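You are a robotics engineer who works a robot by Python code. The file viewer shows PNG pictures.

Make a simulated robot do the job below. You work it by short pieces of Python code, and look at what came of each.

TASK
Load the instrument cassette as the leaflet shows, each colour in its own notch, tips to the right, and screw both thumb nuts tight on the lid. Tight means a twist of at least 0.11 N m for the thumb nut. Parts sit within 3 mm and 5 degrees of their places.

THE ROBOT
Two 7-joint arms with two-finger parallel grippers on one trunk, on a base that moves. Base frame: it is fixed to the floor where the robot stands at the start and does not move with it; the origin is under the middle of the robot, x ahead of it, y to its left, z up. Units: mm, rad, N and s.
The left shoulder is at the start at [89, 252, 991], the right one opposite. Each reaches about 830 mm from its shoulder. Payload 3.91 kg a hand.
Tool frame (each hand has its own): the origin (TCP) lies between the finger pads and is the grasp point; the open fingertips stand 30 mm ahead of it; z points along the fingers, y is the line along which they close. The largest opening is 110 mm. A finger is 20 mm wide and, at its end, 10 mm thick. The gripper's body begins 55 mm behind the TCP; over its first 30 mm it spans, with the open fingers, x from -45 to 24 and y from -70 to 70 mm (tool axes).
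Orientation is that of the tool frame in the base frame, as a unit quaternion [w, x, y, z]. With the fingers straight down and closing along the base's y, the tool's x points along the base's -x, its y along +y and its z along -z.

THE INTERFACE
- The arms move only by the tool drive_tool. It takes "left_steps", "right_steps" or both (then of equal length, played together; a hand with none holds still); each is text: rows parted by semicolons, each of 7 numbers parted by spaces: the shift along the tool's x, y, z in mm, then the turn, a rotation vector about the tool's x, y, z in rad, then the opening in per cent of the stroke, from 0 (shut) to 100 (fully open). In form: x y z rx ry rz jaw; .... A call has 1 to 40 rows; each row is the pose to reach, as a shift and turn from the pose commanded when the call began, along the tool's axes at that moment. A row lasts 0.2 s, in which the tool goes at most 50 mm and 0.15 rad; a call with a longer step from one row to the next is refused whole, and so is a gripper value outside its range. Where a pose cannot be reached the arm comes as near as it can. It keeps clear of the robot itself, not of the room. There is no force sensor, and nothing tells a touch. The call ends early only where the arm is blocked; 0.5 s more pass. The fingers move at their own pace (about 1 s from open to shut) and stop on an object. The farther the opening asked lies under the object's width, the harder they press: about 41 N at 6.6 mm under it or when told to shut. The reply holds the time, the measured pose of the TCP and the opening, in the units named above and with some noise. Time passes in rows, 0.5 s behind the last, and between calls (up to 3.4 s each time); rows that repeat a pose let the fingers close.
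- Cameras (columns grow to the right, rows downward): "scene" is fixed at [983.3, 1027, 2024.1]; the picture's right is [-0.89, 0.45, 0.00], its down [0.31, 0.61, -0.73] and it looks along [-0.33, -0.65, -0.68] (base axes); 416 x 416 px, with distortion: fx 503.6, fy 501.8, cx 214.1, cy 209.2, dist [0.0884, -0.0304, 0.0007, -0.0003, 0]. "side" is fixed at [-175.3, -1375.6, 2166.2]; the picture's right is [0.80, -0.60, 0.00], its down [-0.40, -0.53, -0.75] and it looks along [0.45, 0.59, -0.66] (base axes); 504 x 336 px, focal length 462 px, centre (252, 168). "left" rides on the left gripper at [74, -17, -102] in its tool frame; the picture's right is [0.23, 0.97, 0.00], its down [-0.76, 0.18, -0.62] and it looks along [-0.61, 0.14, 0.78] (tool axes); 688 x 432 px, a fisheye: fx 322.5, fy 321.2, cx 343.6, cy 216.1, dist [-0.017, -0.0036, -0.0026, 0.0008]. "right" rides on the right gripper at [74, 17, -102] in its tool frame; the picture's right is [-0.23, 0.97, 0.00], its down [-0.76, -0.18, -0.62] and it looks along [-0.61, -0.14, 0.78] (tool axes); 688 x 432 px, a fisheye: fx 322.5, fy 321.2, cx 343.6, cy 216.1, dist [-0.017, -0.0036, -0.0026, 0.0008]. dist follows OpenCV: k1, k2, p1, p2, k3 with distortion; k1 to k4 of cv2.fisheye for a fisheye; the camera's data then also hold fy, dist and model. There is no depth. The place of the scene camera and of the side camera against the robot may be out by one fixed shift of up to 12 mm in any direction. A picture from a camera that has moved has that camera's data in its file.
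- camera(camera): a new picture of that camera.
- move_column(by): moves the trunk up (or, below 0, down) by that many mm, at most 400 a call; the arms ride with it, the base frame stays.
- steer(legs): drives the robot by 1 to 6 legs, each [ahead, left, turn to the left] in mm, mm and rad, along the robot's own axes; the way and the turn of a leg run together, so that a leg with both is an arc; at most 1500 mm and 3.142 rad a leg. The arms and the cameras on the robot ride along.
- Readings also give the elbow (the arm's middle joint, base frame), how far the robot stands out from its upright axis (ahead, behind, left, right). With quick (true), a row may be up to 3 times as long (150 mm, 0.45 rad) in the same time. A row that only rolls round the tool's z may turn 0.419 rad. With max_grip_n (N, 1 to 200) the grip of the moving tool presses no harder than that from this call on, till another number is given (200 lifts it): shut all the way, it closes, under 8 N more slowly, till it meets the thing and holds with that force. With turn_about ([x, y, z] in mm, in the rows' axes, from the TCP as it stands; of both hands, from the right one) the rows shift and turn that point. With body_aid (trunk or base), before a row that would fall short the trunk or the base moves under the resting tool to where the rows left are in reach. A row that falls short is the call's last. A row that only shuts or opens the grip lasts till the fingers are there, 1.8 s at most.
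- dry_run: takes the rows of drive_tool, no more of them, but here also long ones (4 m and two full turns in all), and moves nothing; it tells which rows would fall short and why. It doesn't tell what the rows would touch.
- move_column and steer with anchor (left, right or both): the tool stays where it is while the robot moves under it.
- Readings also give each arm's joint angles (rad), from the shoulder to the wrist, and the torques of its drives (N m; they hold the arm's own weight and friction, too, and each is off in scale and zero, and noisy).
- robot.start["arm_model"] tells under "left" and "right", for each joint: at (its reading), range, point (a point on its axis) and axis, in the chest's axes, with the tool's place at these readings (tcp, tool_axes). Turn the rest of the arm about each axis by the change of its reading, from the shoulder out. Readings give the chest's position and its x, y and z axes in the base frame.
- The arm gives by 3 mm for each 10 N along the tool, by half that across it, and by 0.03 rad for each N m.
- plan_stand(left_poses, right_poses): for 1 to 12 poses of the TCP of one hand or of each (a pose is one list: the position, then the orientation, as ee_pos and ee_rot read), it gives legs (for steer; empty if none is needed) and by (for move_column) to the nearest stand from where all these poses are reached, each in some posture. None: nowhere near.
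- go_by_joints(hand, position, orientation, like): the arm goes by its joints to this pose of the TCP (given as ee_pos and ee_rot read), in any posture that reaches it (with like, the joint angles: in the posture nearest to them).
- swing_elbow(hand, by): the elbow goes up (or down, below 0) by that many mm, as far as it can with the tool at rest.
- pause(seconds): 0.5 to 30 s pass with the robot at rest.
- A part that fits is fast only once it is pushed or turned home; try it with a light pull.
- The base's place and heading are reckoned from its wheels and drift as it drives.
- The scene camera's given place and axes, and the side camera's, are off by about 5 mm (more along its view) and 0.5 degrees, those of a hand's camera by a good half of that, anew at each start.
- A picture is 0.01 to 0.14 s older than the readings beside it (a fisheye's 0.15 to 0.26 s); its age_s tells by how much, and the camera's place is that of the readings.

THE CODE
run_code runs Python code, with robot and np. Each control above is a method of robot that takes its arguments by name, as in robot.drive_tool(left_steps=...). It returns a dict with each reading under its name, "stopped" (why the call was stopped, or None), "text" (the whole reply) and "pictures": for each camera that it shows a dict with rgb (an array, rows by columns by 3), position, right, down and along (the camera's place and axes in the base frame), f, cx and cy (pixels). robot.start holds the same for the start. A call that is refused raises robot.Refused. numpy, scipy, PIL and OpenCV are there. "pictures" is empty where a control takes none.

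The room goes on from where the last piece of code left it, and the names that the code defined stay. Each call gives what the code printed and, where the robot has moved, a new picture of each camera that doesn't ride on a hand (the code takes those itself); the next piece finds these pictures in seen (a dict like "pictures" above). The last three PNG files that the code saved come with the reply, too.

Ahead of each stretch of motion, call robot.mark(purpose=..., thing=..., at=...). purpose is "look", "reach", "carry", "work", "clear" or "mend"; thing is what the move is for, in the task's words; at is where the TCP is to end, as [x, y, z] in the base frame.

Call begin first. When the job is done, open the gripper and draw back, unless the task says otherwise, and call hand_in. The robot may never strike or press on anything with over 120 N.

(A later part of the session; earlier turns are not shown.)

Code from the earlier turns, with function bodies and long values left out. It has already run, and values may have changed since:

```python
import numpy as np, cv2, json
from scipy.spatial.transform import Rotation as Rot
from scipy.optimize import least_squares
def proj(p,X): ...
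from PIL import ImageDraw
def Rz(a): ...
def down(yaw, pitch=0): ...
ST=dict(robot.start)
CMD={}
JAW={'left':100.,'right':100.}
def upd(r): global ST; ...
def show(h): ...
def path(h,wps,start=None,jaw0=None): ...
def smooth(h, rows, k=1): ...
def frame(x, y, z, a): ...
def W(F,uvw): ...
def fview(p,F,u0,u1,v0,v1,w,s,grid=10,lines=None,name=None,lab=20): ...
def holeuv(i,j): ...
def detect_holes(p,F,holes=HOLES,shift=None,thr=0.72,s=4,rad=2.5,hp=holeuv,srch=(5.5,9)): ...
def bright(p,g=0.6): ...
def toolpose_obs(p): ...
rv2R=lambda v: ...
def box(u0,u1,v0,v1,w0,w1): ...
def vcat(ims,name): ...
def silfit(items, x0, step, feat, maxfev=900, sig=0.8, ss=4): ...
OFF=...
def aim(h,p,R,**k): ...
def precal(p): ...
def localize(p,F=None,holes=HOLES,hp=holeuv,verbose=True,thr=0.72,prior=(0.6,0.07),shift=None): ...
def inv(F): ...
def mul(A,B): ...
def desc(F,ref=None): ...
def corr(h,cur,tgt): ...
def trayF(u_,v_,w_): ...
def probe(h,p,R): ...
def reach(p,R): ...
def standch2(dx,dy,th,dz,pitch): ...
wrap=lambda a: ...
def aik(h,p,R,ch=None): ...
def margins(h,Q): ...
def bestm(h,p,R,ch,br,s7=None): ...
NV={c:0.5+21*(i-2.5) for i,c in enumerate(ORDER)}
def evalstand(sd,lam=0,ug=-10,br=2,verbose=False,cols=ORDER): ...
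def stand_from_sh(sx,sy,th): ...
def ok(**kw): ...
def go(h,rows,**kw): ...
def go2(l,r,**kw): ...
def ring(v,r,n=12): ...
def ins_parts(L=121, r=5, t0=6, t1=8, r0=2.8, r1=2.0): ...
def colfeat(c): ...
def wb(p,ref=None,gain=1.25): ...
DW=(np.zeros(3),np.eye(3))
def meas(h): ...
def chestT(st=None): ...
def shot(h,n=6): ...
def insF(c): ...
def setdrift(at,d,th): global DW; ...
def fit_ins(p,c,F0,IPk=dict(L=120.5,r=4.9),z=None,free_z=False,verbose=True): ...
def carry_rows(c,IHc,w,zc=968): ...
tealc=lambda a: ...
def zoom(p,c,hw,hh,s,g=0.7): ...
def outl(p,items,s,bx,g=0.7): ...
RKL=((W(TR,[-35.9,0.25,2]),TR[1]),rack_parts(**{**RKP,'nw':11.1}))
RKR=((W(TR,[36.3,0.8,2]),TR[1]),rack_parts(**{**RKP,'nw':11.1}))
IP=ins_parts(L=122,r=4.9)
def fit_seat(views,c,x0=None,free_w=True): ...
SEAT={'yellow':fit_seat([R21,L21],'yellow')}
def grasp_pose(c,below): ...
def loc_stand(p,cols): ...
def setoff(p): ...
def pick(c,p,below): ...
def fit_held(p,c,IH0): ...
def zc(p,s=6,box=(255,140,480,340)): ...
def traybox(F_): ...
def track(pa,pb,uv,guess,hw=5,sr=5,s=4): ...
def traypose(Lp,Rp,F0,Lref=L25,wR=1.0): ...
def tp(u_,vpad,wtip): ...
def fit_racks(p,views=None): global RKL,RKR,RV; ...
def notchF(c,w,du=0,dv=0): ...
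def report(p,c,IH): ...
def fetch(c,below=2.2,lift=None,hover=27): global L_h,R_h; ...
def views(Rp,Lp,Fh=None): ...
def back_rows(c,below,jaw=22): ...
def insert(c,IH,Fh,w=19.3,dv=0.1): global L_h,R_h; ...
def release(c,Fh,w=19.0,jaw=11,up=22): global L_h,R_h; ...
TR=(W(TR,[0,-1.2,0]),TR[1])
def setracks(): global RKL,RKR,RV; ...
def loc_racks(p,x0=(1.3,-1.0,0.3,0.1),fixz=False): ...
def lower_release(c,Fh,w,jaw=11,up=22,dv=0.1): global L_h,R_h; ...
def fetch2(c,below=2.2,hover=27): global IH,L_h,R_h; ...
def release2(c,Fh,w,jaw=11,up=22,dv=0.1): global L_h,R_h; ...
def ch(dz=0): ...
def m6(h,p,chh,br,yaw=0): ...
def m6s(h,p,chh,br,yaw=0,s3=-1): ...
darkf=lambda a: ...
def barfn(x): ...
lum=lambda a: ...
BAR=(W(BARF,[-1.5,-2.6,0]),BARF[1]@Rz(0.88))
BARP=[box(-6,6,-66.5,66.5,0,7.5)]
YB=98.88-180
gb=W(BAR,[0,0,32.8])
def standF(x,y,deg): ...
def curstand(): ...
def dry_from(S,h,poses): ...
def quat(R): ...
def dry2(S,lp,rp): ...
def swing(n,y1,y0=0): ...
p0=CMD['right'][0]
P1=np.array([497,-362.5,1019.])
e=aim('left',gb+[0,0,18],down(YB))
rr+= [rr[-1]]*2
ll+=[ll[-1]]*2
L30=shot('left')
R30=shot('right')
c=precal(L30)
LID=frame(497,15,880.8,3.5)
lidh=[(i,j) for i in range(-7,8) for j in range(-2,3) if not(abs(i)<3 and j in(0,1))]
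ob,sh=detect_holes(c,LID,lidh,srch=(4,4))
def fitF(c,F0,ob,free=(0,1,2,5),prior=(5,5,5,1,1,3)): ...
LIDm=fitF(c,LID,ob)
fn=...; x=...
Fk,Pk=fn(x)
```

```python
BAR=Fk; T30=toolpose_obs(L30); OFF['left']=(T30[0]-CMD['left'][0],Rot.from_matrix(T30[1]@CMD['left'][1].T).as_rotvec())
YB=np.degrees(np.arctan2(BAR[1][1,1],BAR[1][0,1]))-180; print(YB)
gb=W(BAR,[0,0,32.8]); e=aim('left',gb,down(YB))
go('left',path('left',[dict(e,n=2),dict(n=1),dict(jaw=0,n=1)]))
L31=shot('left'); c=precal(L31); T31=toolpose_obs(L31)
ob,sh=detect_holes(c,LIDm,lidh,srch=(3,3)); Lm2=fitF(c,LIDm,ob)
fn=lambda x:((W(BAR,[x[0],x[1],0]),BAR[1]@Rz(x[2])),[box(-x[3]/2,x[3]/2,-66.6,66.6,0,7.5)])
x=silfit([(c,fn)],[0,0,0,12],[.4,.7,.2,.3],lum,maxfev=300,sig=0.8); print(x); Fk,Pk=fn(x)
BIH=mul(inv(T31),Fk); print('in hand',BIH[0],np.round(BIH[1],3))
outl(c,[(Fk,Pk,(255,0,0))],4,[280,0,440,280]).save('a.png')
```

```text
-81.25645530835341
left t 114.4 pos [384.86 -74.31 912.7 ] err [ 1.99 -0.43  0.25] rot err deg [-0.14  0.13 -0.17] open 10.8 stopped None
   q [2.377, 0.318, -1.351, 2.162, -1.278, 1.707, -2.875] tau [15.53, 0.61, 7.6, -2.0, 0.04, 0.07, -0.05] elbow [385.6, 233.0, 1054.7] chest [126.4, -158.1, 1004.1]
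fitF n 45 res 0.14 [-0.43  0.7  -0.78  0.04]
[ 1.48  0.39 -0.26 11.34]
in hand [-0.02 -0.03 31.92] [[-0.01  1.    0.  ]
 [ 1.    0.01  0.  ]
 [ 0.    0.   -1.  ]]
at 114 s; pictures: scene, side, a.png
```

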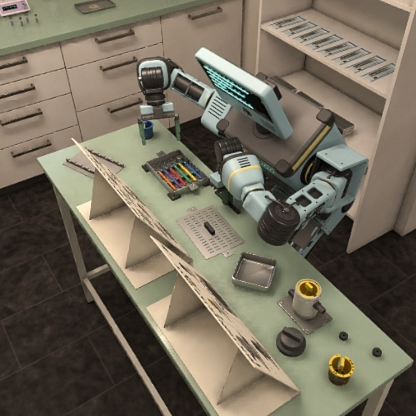

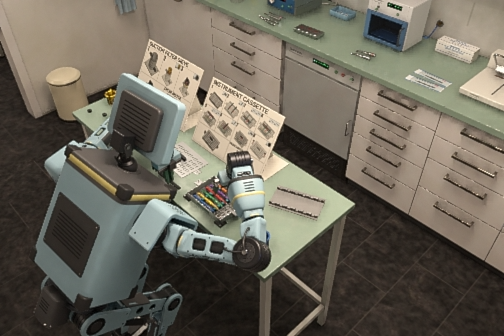

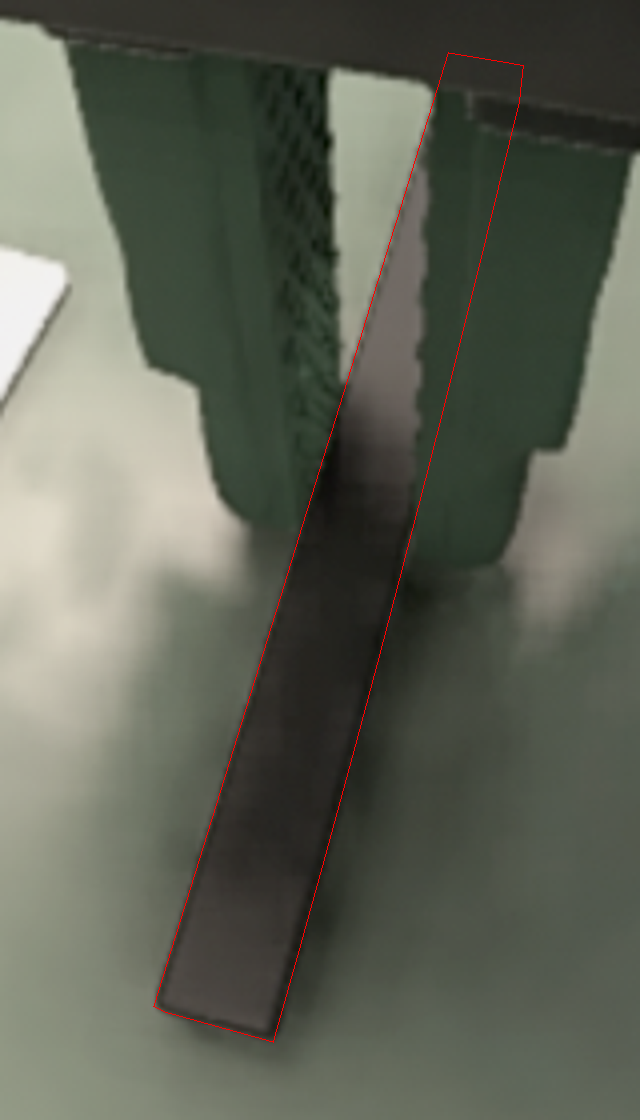

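```python
BIH=(np.array([-0.05,-0.03,32.4]),BIH[1])
tgt=mul(trayF(0.15,0.5,18.5),inv(BIH)); print(tgt[0],np.degrees(np.arctan2(-tgt[1][1,0],-tgt[1][0,0])))
# the bar's v axis may point either way: use the end-for-end frame that needs the short turn
BIH=(BIH[0],BIH[1]@Rz(180)); tgt=mul(trayF(0.15,0.5,18.5),inv(BIH)); print(tgt[0],np.degrees(np.arctan2(-tgt[1][1,0],-tgt[1][0,0])))
robot.mark(purpose='carry',thing='black bar',at=[float(v) for v in tgt[0]])
p0=CMD['left'][0]
go('left',path('left',[dict(p=p0+[0,0,18],n=1),dict(p=p0+[22,-6,62],R=down(-60),n=3)]))
b0=curstand(); r=robot.steer(legs=[[0,0,-0.253]]); upd(r); print(r['stopped'],ST['robot x, y, heading'],ST['time'])
D=mul(mul(DW,curstand()),inv(mul(DW,b0)))
for h in CMD: CMD[h]=mul(D,CMD[h]); show(h)
L32=shot('left'); R32=shot('right')
outl(precal(L32),[(*RKL,(255,0,0)),(*RKR,(255,0,0))],2,[0,0,688,432]).save('a.png')
outl(precal(R32),[(*RKL,(255,0,0)),(*RKR,(255,0,0))],2,[0,0,688,432]).save('b.png')
```

```text
[ 476.51 -287.68  931.71] -172.71785722019476
[ 476.64 -287.69  931.71] 7.282142779805259
left t 115.7 pos [402.82 -80.52 975.6 ] err [-2.05 -0.63  1.15] rot err deg [-0.18  0.37 -0.17] open 10.5 stopped None
   q [2.517, 0.295, -1.307, 1.997, -1.141, 1.751, -2.606] tau [16.16, 1.21, 8.25, -3.53, 0.09, 0.14, -0.03] elbow [381.3, 221.2, 1095.9] chest [127.1, -158.2, 1002.0]
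None [57.2, -170.6, -0.053] 117.0
left t 117.0 pos [ 415.99 -172.29  975.3 ] err [-7.24 -1.89  0.85] rot err deg [-0.11  0.23 -0.57] open 10.5 stopped None
   q [2.517, 0.295, -1.307, 1.995, -1.141, 1.752, -2.608] tau [15.33, 2.25, 8.36, -2.91, 0.02, -0.08, -0.08] elbow [475.4, 128.0, 1098.1] chest [127.7, -177.9, 1001.0]
right t 117.0 pos [ 432.68 -470.69 1019.4 ] err [-8.72 -3.59  0.4 ] rot err deg [-0.01 -0.32 -0.33] open 109.9 stopped None
   q [-0.284, 1.847, 1.553, 2.169, 2.154, -1.524, -0.152] tau [10.11, 6.25, 6.77, -3.4, 0.07, 0.33, -0.04] elbow [205.5, -746.2, 1058.9] chest [127.7, -177.9, 1001.0]
at 117 s; pictures: scene, side, a.png, b.png
```

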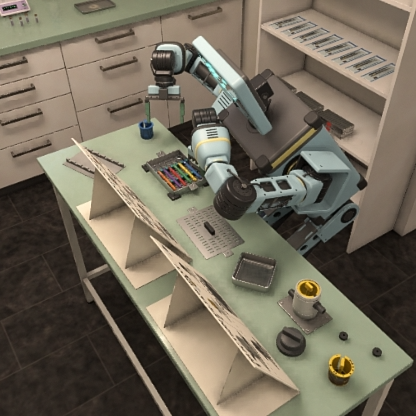

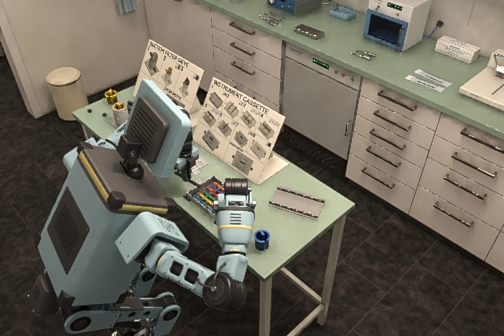

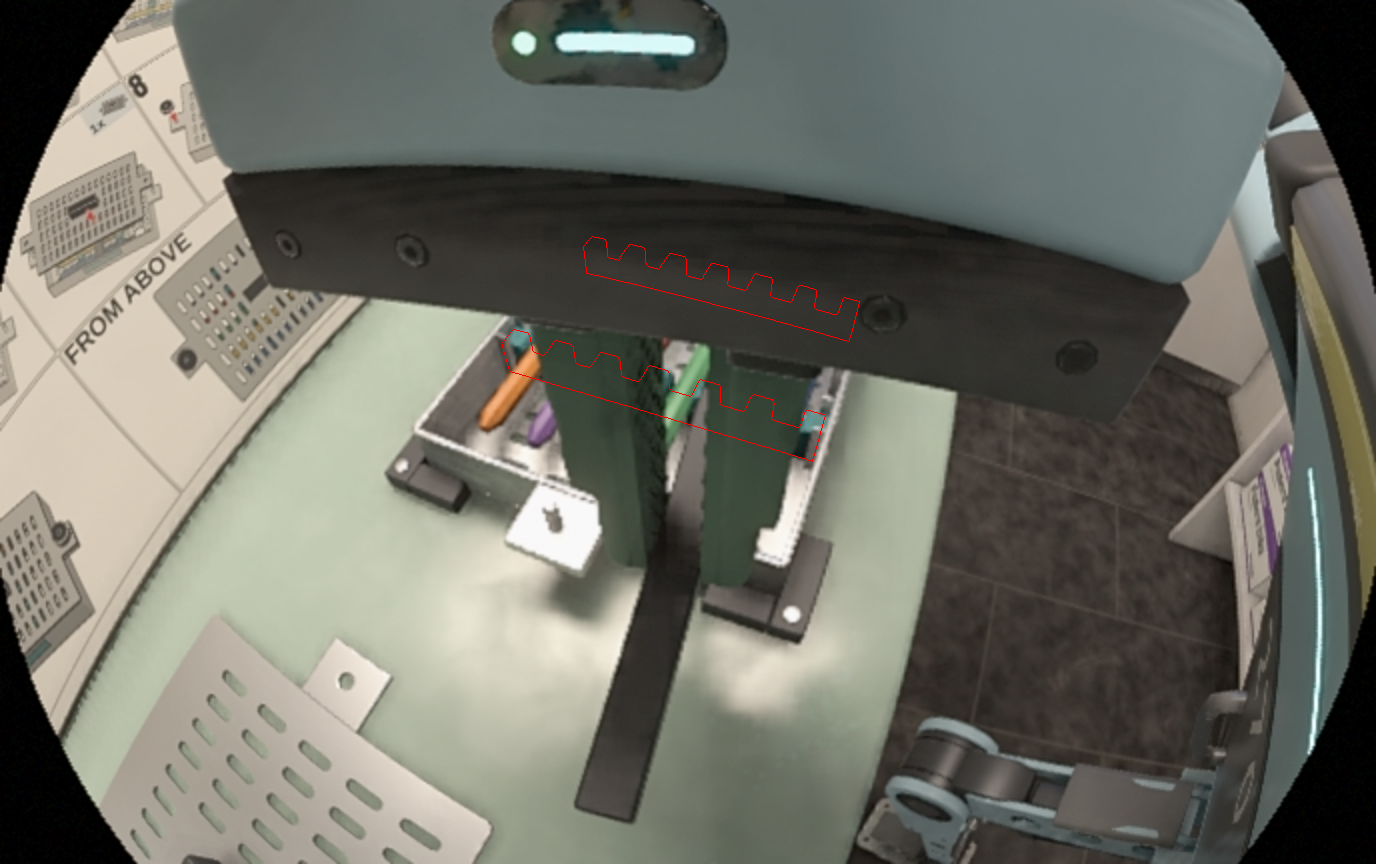

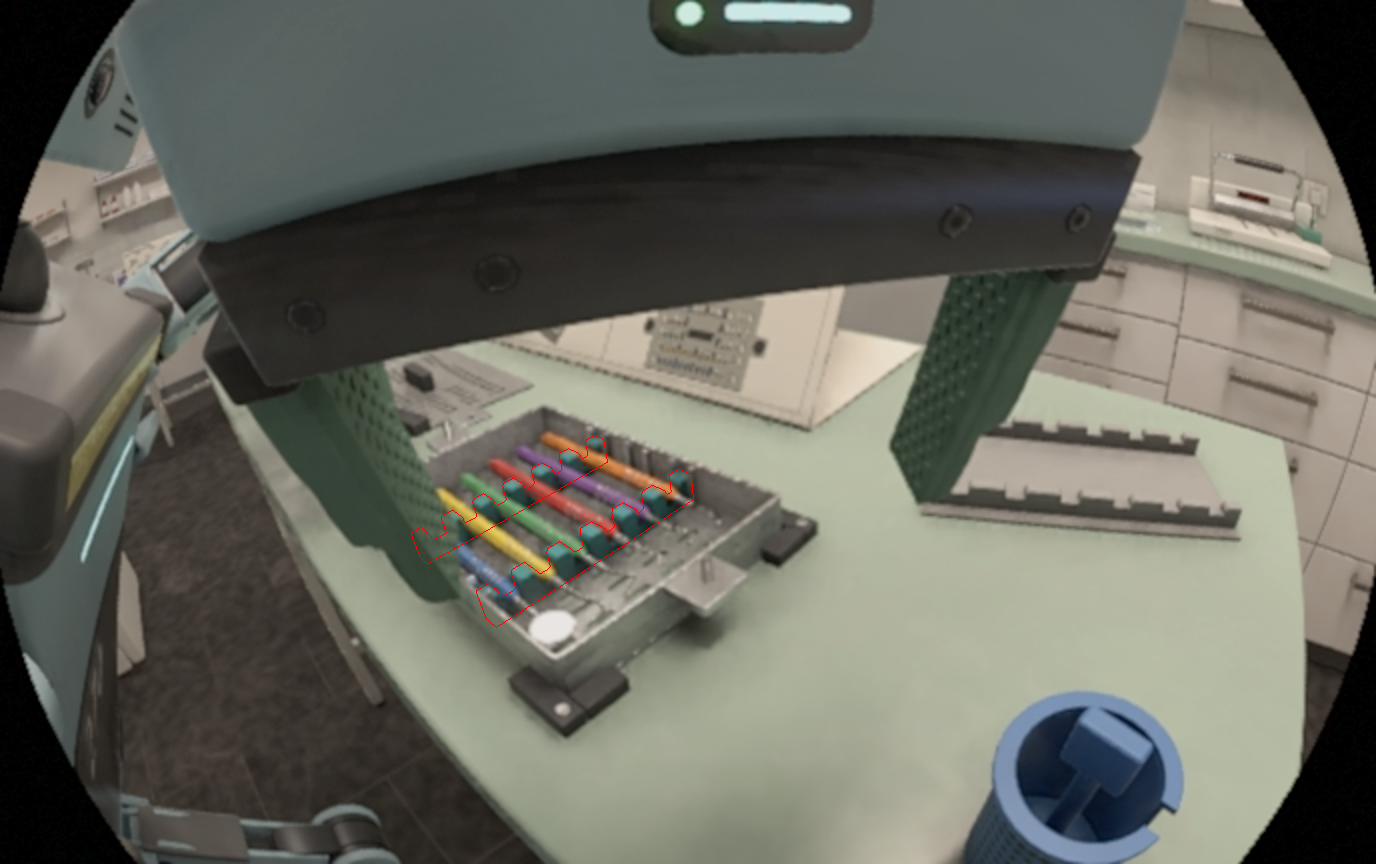

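```python
Di=inv(D); C0={h:mul(Di,CMD[h]) for h in CMD}
b=W(DW,[50.4,-172.4,0]); Rb=Rz(-14.85); D2=(b-Rb@b,Rb)
for h in CMD: CMD[h]=mul(D2,C0[h]); print(h,meas(h)[0]-CMD[h][0],np.degrees(Rot.from_matrix(meas(h)[1]@CMD[h][1].T).as_rotvec()))
L32=shot('left'); R32=shot('right')
loc_racks(R32,x0=(0,-1,0.5,0),fixz=True)
c=precal(L32); ob,sh=detect_holes(c,LIDm,lidh,srch=(4,4)); Lm3=fitF(c,LIDm,ob,free=(0,1,5))
outl(R32['cal'],[(*RKL,(255,0,0)),(*RKR,(255,0,0))],6,[270,50,490,240]).save('b.png')
```

```text
left [-0.42  1.77  0.85] [-0.11  0.23 -0.27]
right [-0.36  0.16  0.4 ] [-0.01 -0.32 -0.04]
rack loc d [ 1.6  -0.35  0.5  -0.18] | act-cmd [1.12 0.9  0.37] [-0.01 -0.3  -0.19]
fitF n 20 res 0.14 [ 1.59  0.9  -0.09]
at 117 s; pictures: b.png
```

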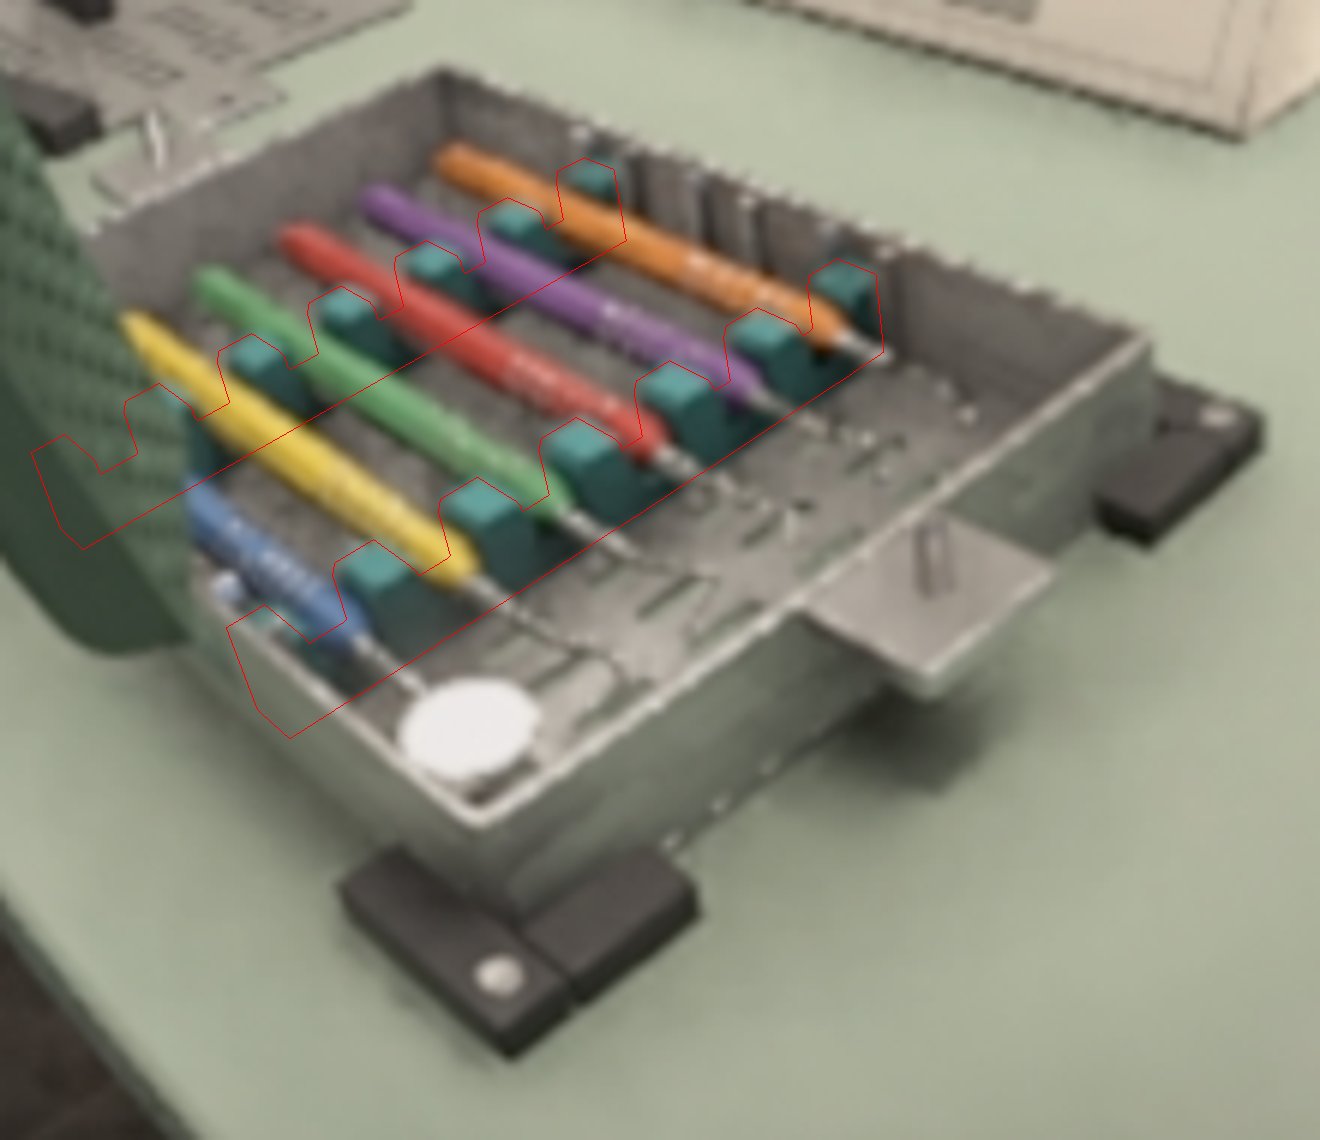

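```python
OFF['left']=(np.array([0.6,1.0,0.9]),np.radians([-0.1,0.15,-0.25]))
T=mul(trayF(0.15,0.5,31.5),inv(BIH)); e=aim('left',*T); p0=CMD['left'][0]
rows=path('left',[dict(p=e['p']+[-3,5,28],R=down(3),n=10),dict(p=e['p']+[0,0,12],R=e['R'],n=1),dict(p=e['p'],n=1)]); rows=smooth('left',rows); rows+=[rows[-1]]*2
go('left',rows)
L33=shot('left'); R33=shot('right'); loc_racks(R33,x0=(1.6,-.3,0.5,-.15),fixz=True)
loc_racks(L33,x0=(0.8,0,0.3,0))
Fb=mul(L33['tool'],BIH); print(desc(Fb,TR))
outl(L33['cal'],[(*RKL,(255,0,0)),(*RKR,(255,0,0)),(Fb,BARP,(255,255,255))],4,[180,0,520,280]).save('a.png')
outl(R33['cal'],[(*RKL,(255,0,0)),(*RKR,(255,0,0)),(Fb,BARP,(255,255,255))],6,[270,80,490,260]).save('b.png')
```

```text
left t 119.9 pos [ 475.12 -289.44  944.5 ] err [-0.92 -0.74  0.69] rot err deg [-0.4   0.27 -0.41] open 10.5 stopped None
   q [2.611, -0.014, -1.573, 1.534, -1.161, 1.573, -1.403] tau [16.87, 4.29, 8.54, -2.56, 0.07, 0.07, -0.08] elbow [459.4, 20.7, 1120.9] chest [127.4, -178.2, 1001.2]
rack loc d [1.17 0.55 0.5  0.01] | act-cmd [0.35 1.33 0.42] [-0.   -0.3  -0.06]
rack loc d [1.1  2.35 0.56 0.74] | act-cmd [1.23 1.77 1.21] [-0.42  0.2   0.37]
pos [-0.37  1.17 31.82] rot [-0.09 -0.31  0.62]
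at 120 s; pictures: scene, side, a.png, b.png
```

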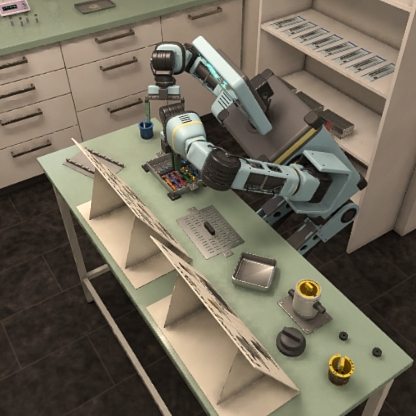

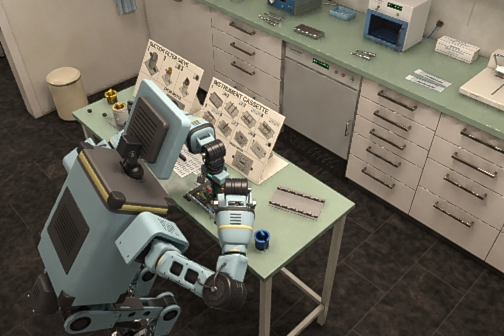

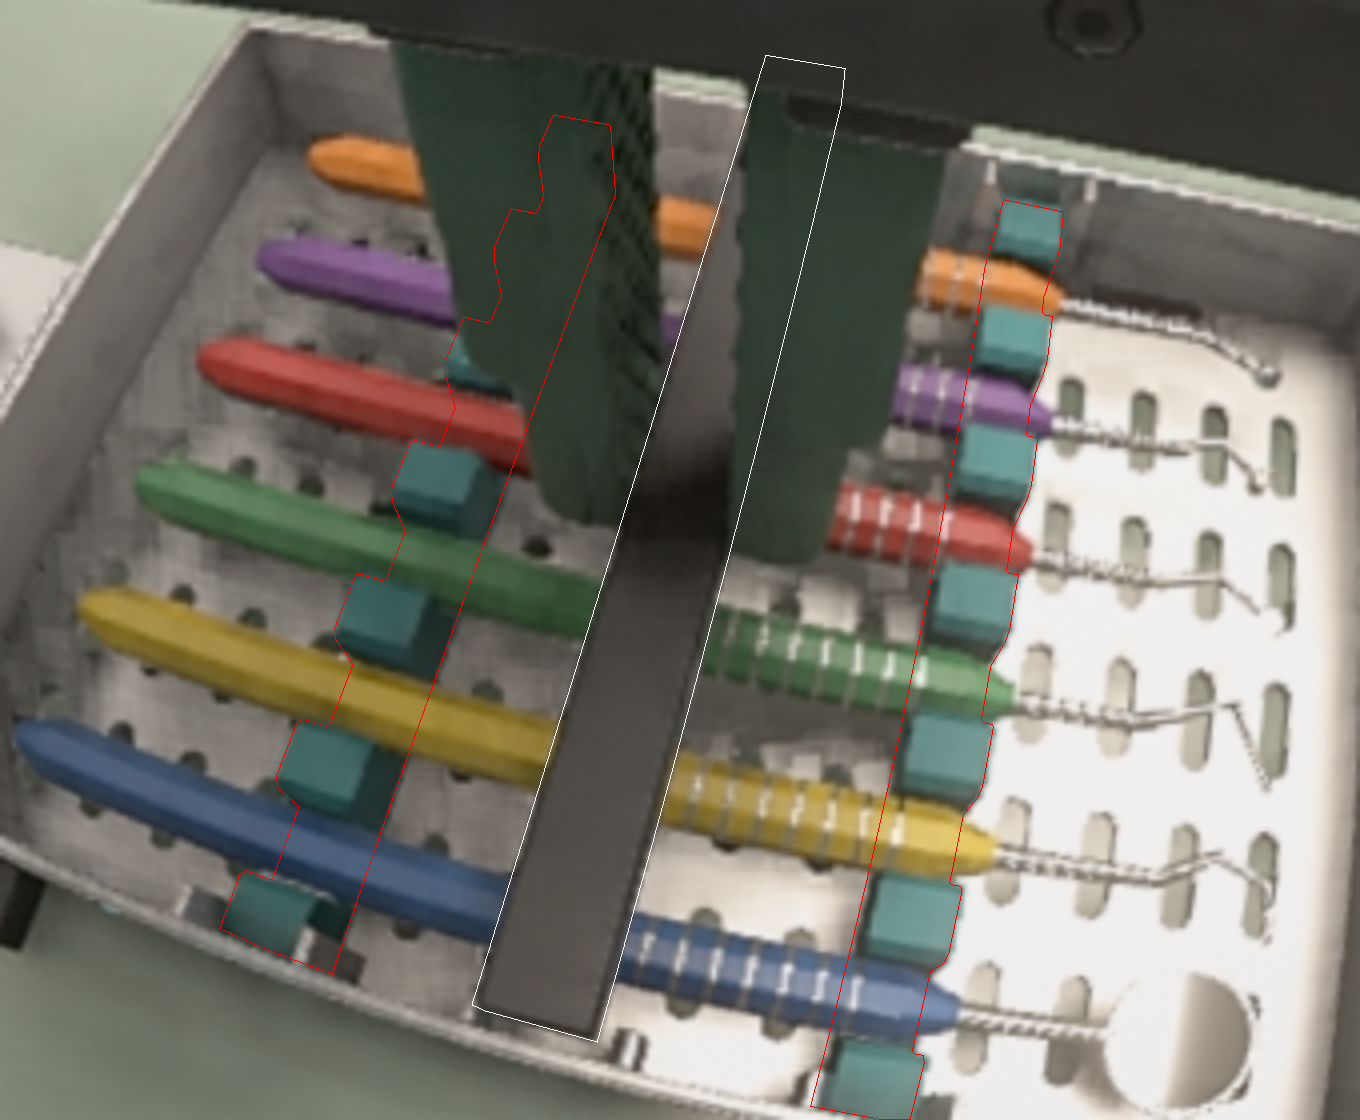

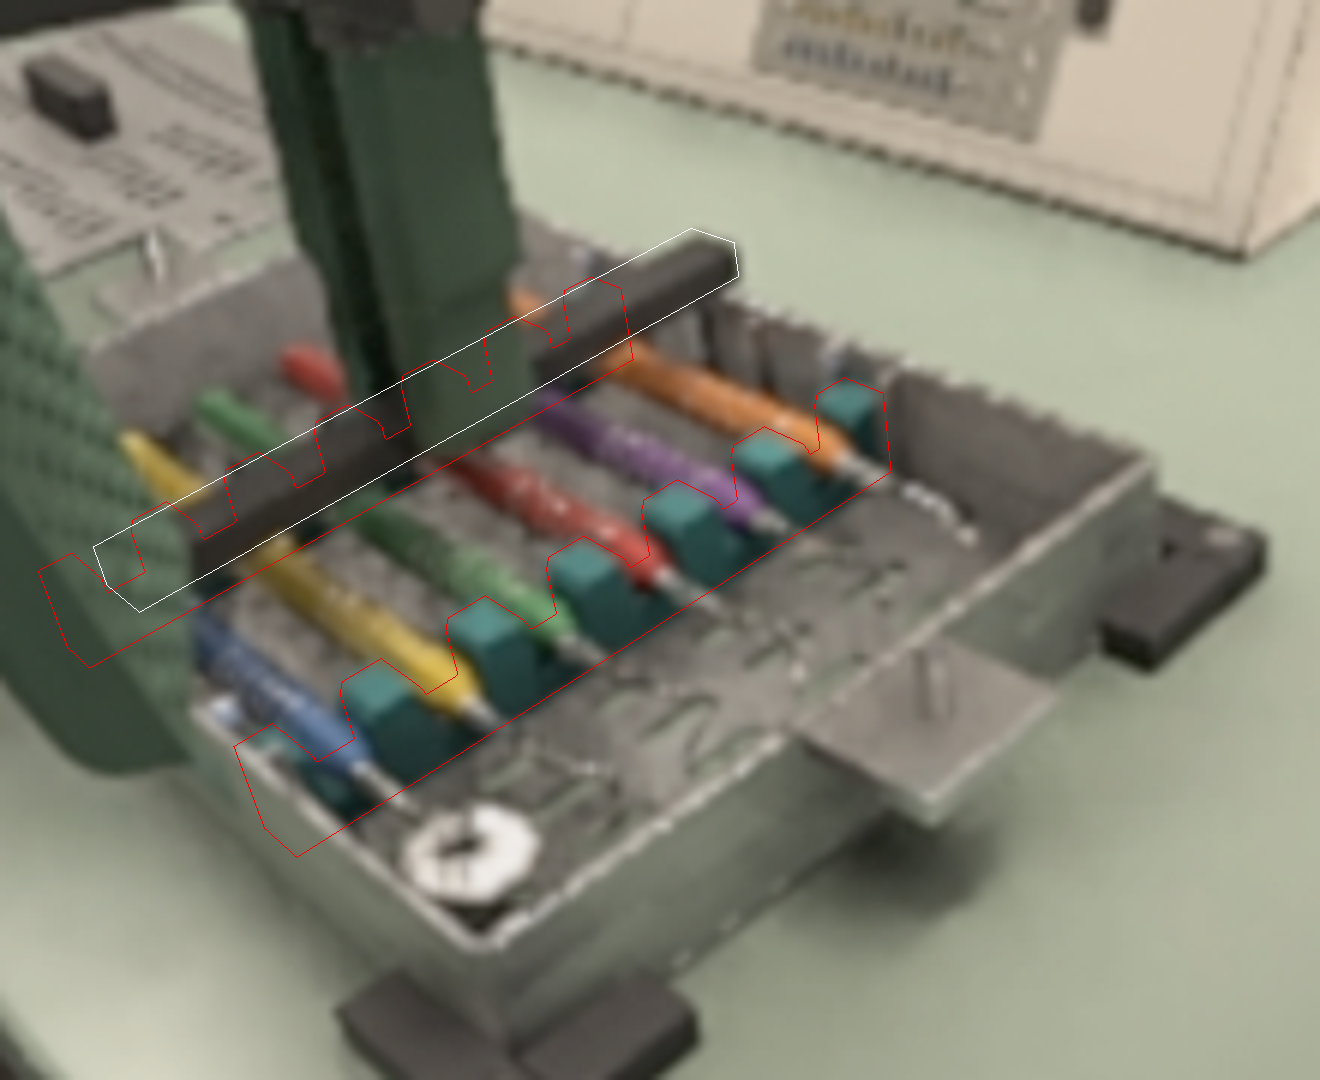

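```python
Trk=L33['tool']; OKH=[(i,j) for i in(4,5,6,7,-5,-6,-7) for j in range(-2,3)]
localize(L33,holes=OKH,prior=(2,0.3),thr=0.7); print([ij for ij,_ in L33['holes']]); print('racks vs holes',desc(Trk,L33['tool']))
def barpic(p,Fb,name):
    c=bright(p['cal'],0.75); ims=[]
    G=mul(inv(TR),Fb)
    for v0,v1 in((-75,-50),(50,78)):
        im=fview(c,TR,-50,50,v0,v1,26,14,grid=5,lab=10); d=ImageDraw.Draw(im)
        P=W(G,[[-6,-66.6,0],[6,-66.6,0],[6,66.6,0],[-6,66.6,0],[-6,-66.6,0]])
        d.line([((q[0]+50)*14,(v1-q[1])*14) for q in P],fill=(0,255,255)); ims.append(im)
    vcat(ims[::-1],name)
Fb=mul(L33['tool'],BIH); print(desc(Fb,TR)); barpic(L33,Fb,'a.png')
```

```text
loc n 10 res 0.23 d [ 1.12  2.99  0.42 -0.1   0.    0.67] | act-cmd [1.24 2.42 1.08] [-0.51  0.2   0.3 ]
[(5, 1), (5, 2), (6, -1), (6, 0), (6, 1), (6, 2), (7, -1), (7, 0), (7, 1), (7, 2)]
racks vs holes pos [ 0.1  -0.64 -0.13] rot [-0.1  -0.01 -0.07]
pos [-0.95  1.25 31.68] rot [-0.1  -0.4   0.55]
at 120 s; pictures: a.png
```

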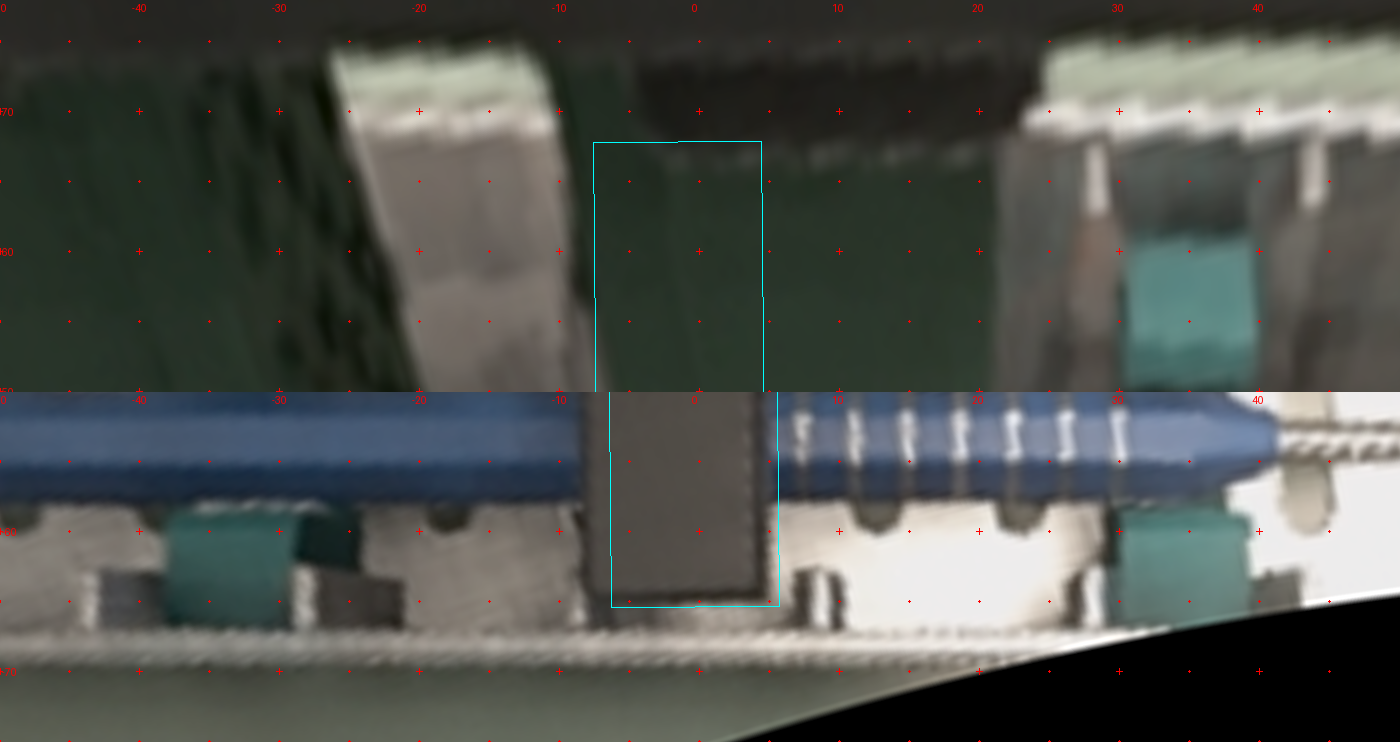

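```python
Fb=(W(TR,[-0.75,1.22,31.7]),Fb[1])
c1=corr('left',Fb,trayF(0.15,0.6,29.5)); c2=corr('left',Fb,trayF(0.15,0.6,22))
go('left',path('left',[dict(p=c1[0],R=c1[1],n=1),dict(p=c2[0],R=c2[1],n=2,hold=2)]))
L34=shot('left'); localize(L34,holes=OKH,prior=(2.5,0.3),thr=0.7); Fb=mul(L34['tool'],BIH); print(desc(Fb,TR)); barpic(L34,Fb,'a.png')
R34=shot('right'); loc_racks(R34,x0=(1.2,.3,0.5,-.05),fixz=True)
outl(R34['cal'],[(*RKR,(255,0,0)),(Fb,BARP,(255,255,255))],6,[270,80,490,260]).save('b.png')
```

```text
left t 121.0 pos [ 474.12 -289.03  935.6 ] err [-1.37  0.85  1.51] rot err deg [-0.25  0.48 -0.32] open 10.5 stopped None
   q [2.615, -0.021, -1.602, 1.538, -1.152, 1.553, -1.414] tau [16.6, 3.78, 7.97, -3.65, 0.14, 0.09, 0.01] elbow [461.2, 19.3, 1120.0] chest [127.4, -178.3, 1001.0]
loc n 10 res 0.19 d [ 2.6   1.52 -1.11 -0.07 -0.03  0.61] | act-cmd [ 1.21  2.47 -0.05] [-0.31  0.4   0.25]
pos [-0.25  0.49 20.83] rot [-0.17  0.22 -0.05]
rack loc d [ 1.91  0.42  0.5  -0.06] | act-cmd [1.04 0.85 0.52] [ 0.01 -0.29 -0.13]
at 121 s; pictures: scene, side, a.png, b.png
```

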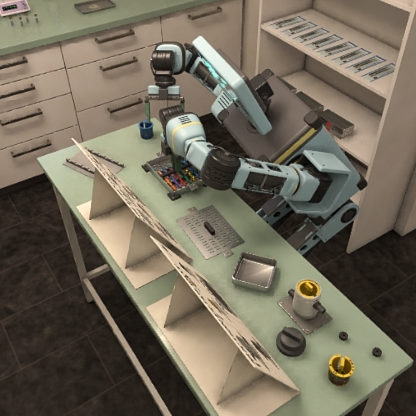

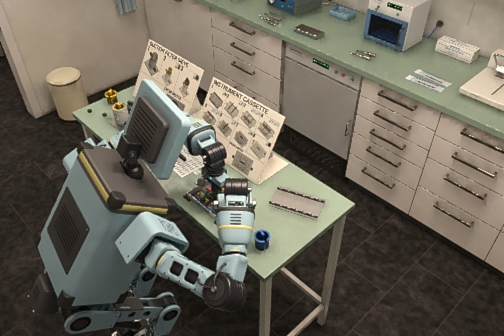

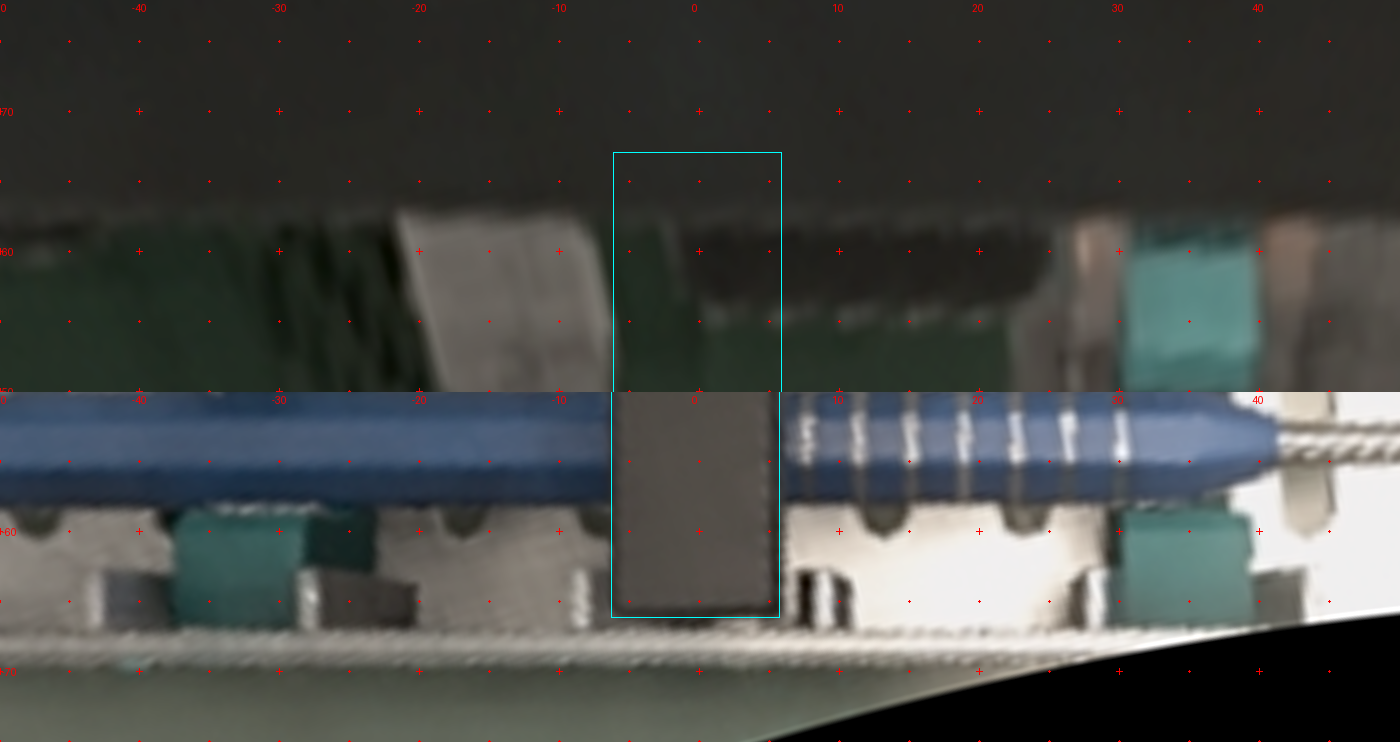

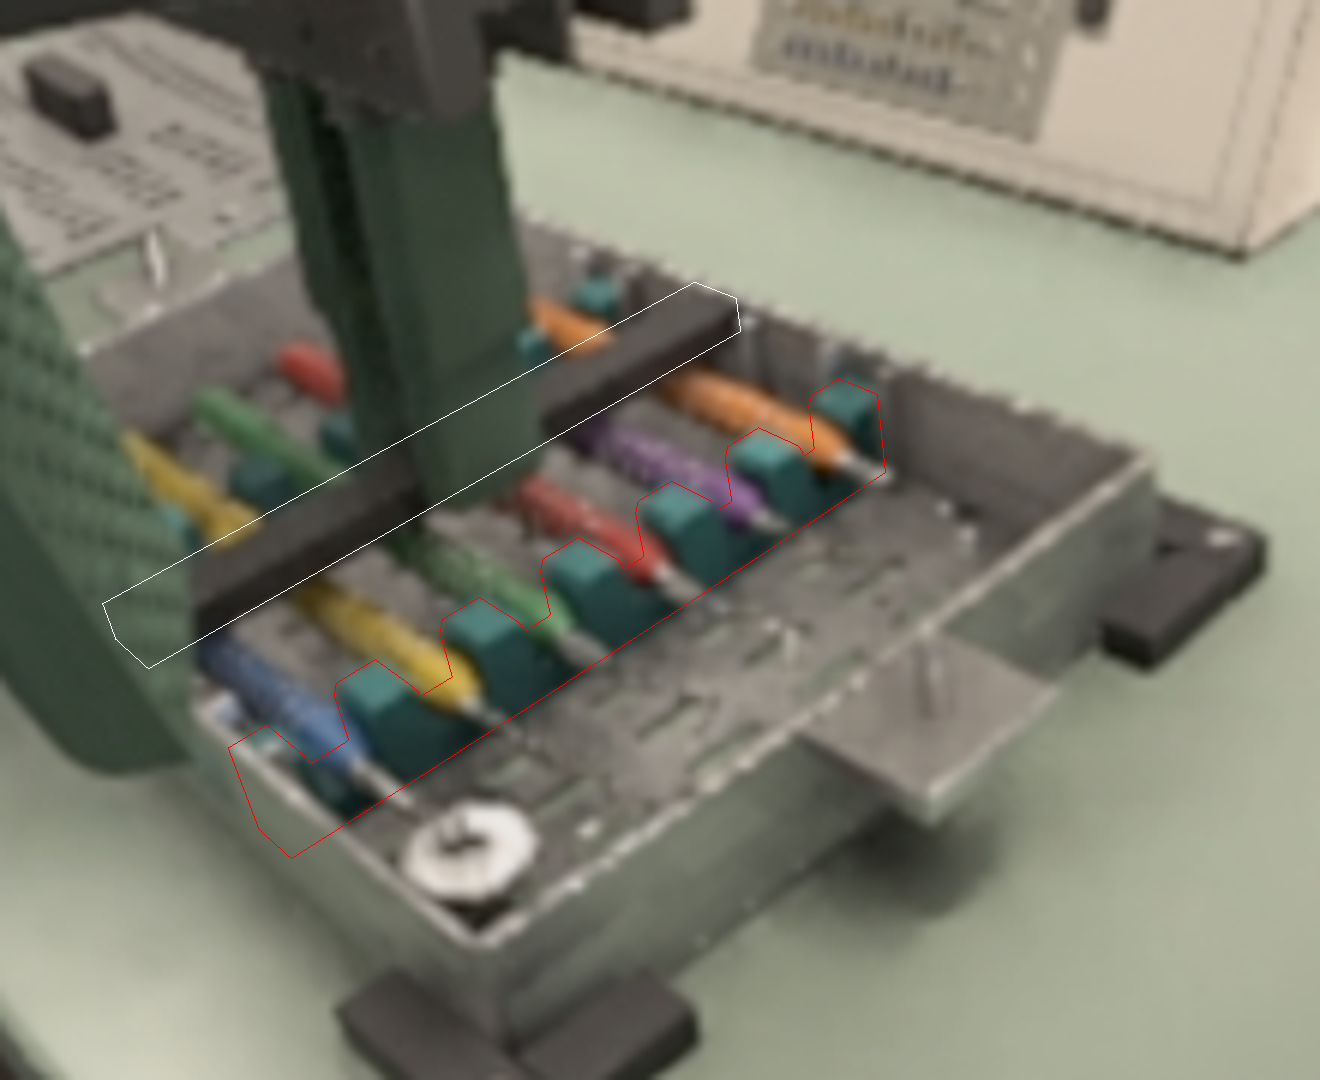

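```python
Fb=(W(TR,[-0.25,0.5,21.3]),Fb[1]); c2=corr('left',Fb,(W(TR,[0.1,0.6,17.3]),Fb[1]))
go('left',path('left',[dict(p=c2[0],R=c2[1],n=2,hold=1)]))
L35=shot('left'); localize(L35,holes=OKH,prior=(2.5,0.3),thr=0.7); Fb=mul(L35['tool'],BIH); print(desc(Fb,TR))
assert mul(inv(TR),Fb)[0][2]<19.6
p0=CMD['left'][0]
robot.mark(purpose='clear',thing='black bar',at=[float(v) for v in p0+[0,0,48]])
go('left',path('left',[dict(jaw=16,n=1),dict(p=p0+[0,0,12],n=1),dict(p=p0+[0,0,48],n=2,jaw=28,hold=2)]))
L36=shot('left'); localize(L36,holes=OKH,prior=(2.5,0.3),thr=0.7)
fn=lambda x:((W(TR,[x[0],x[1],x[3]]),TR[1]@Rz(x[2])),BARP)
R36=shot('right'); loc_racks(R36,x0=(1.2,.3,0.5,-.05),fixz=True)
Fb=trayF(0.1,0.6,18.2)
outl(L36['cal'],[(*RKR,(255,0,0)),(Fb,BARP,(255,255,255))],4,[180,0,520,260]).save('a.png')
outl(R36['cal'],[(*RKR,(255,0,0)),(Fb,BARP,(255,255,255))],6,[270,80,490,260]).save('b.png')
```

```text
left t 121.7 pos [ 473.62 -289.23  932.2 ] err [-2.01  0.98  2.11] rot err deg [-0.24  0.36 -0.32] open 10.5 stopped None
   q [2.609, -0.023, -1.606, 1.541, -1.159, 1.548, -1.41] tau [16.02, 4.11, 7.45, -3.12, 0.28, -0.03, -0.04] elbow [460.9, 21.1, 1120.1] chest [127.3, -178.1, 1001.1]
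loc n 12 res 0.20 d [ 2.26  1.99  0.45 -0.43  0.04  0.6 ] | act-cmd [0.76 3.17 1.92] [-0.65  0.4   0.29]
pos [-0.46  0.21 18.8 ] rot [-0.21 -0.11 -0.01]
left t 123.4 pos [ 475.22 -289.64  979.5 ] err [-0.41  0.57  1.41] rot err deg [-0.25  0.48 -0.32] open 30.5 stopped None
   q [2.667, -0.031, -1.541, 1.466, -1.105, 1.635, -1.442] tau [17.21, 4.28, 8.32, -3.28, 0.1, 0.03, 0.02] elbow [453.7, 15.6, 1137.1] chest [127.5, -178.2, 1001.0]
loc n 11 res 0.23 d [ 0.78  2.04  0.31 -0.03 -0.08  0.57] | act-cmd [0.33 2.42 1.13] [-0.3   0.36  0.32]
rack loc d [2.12 0.82 0.5  0.17] | act-cmd [1.35 1.36 0.47] [ 0.01 -0.29  0.04]
at 123 s; pictures: scene, side, a.png, b.png
```

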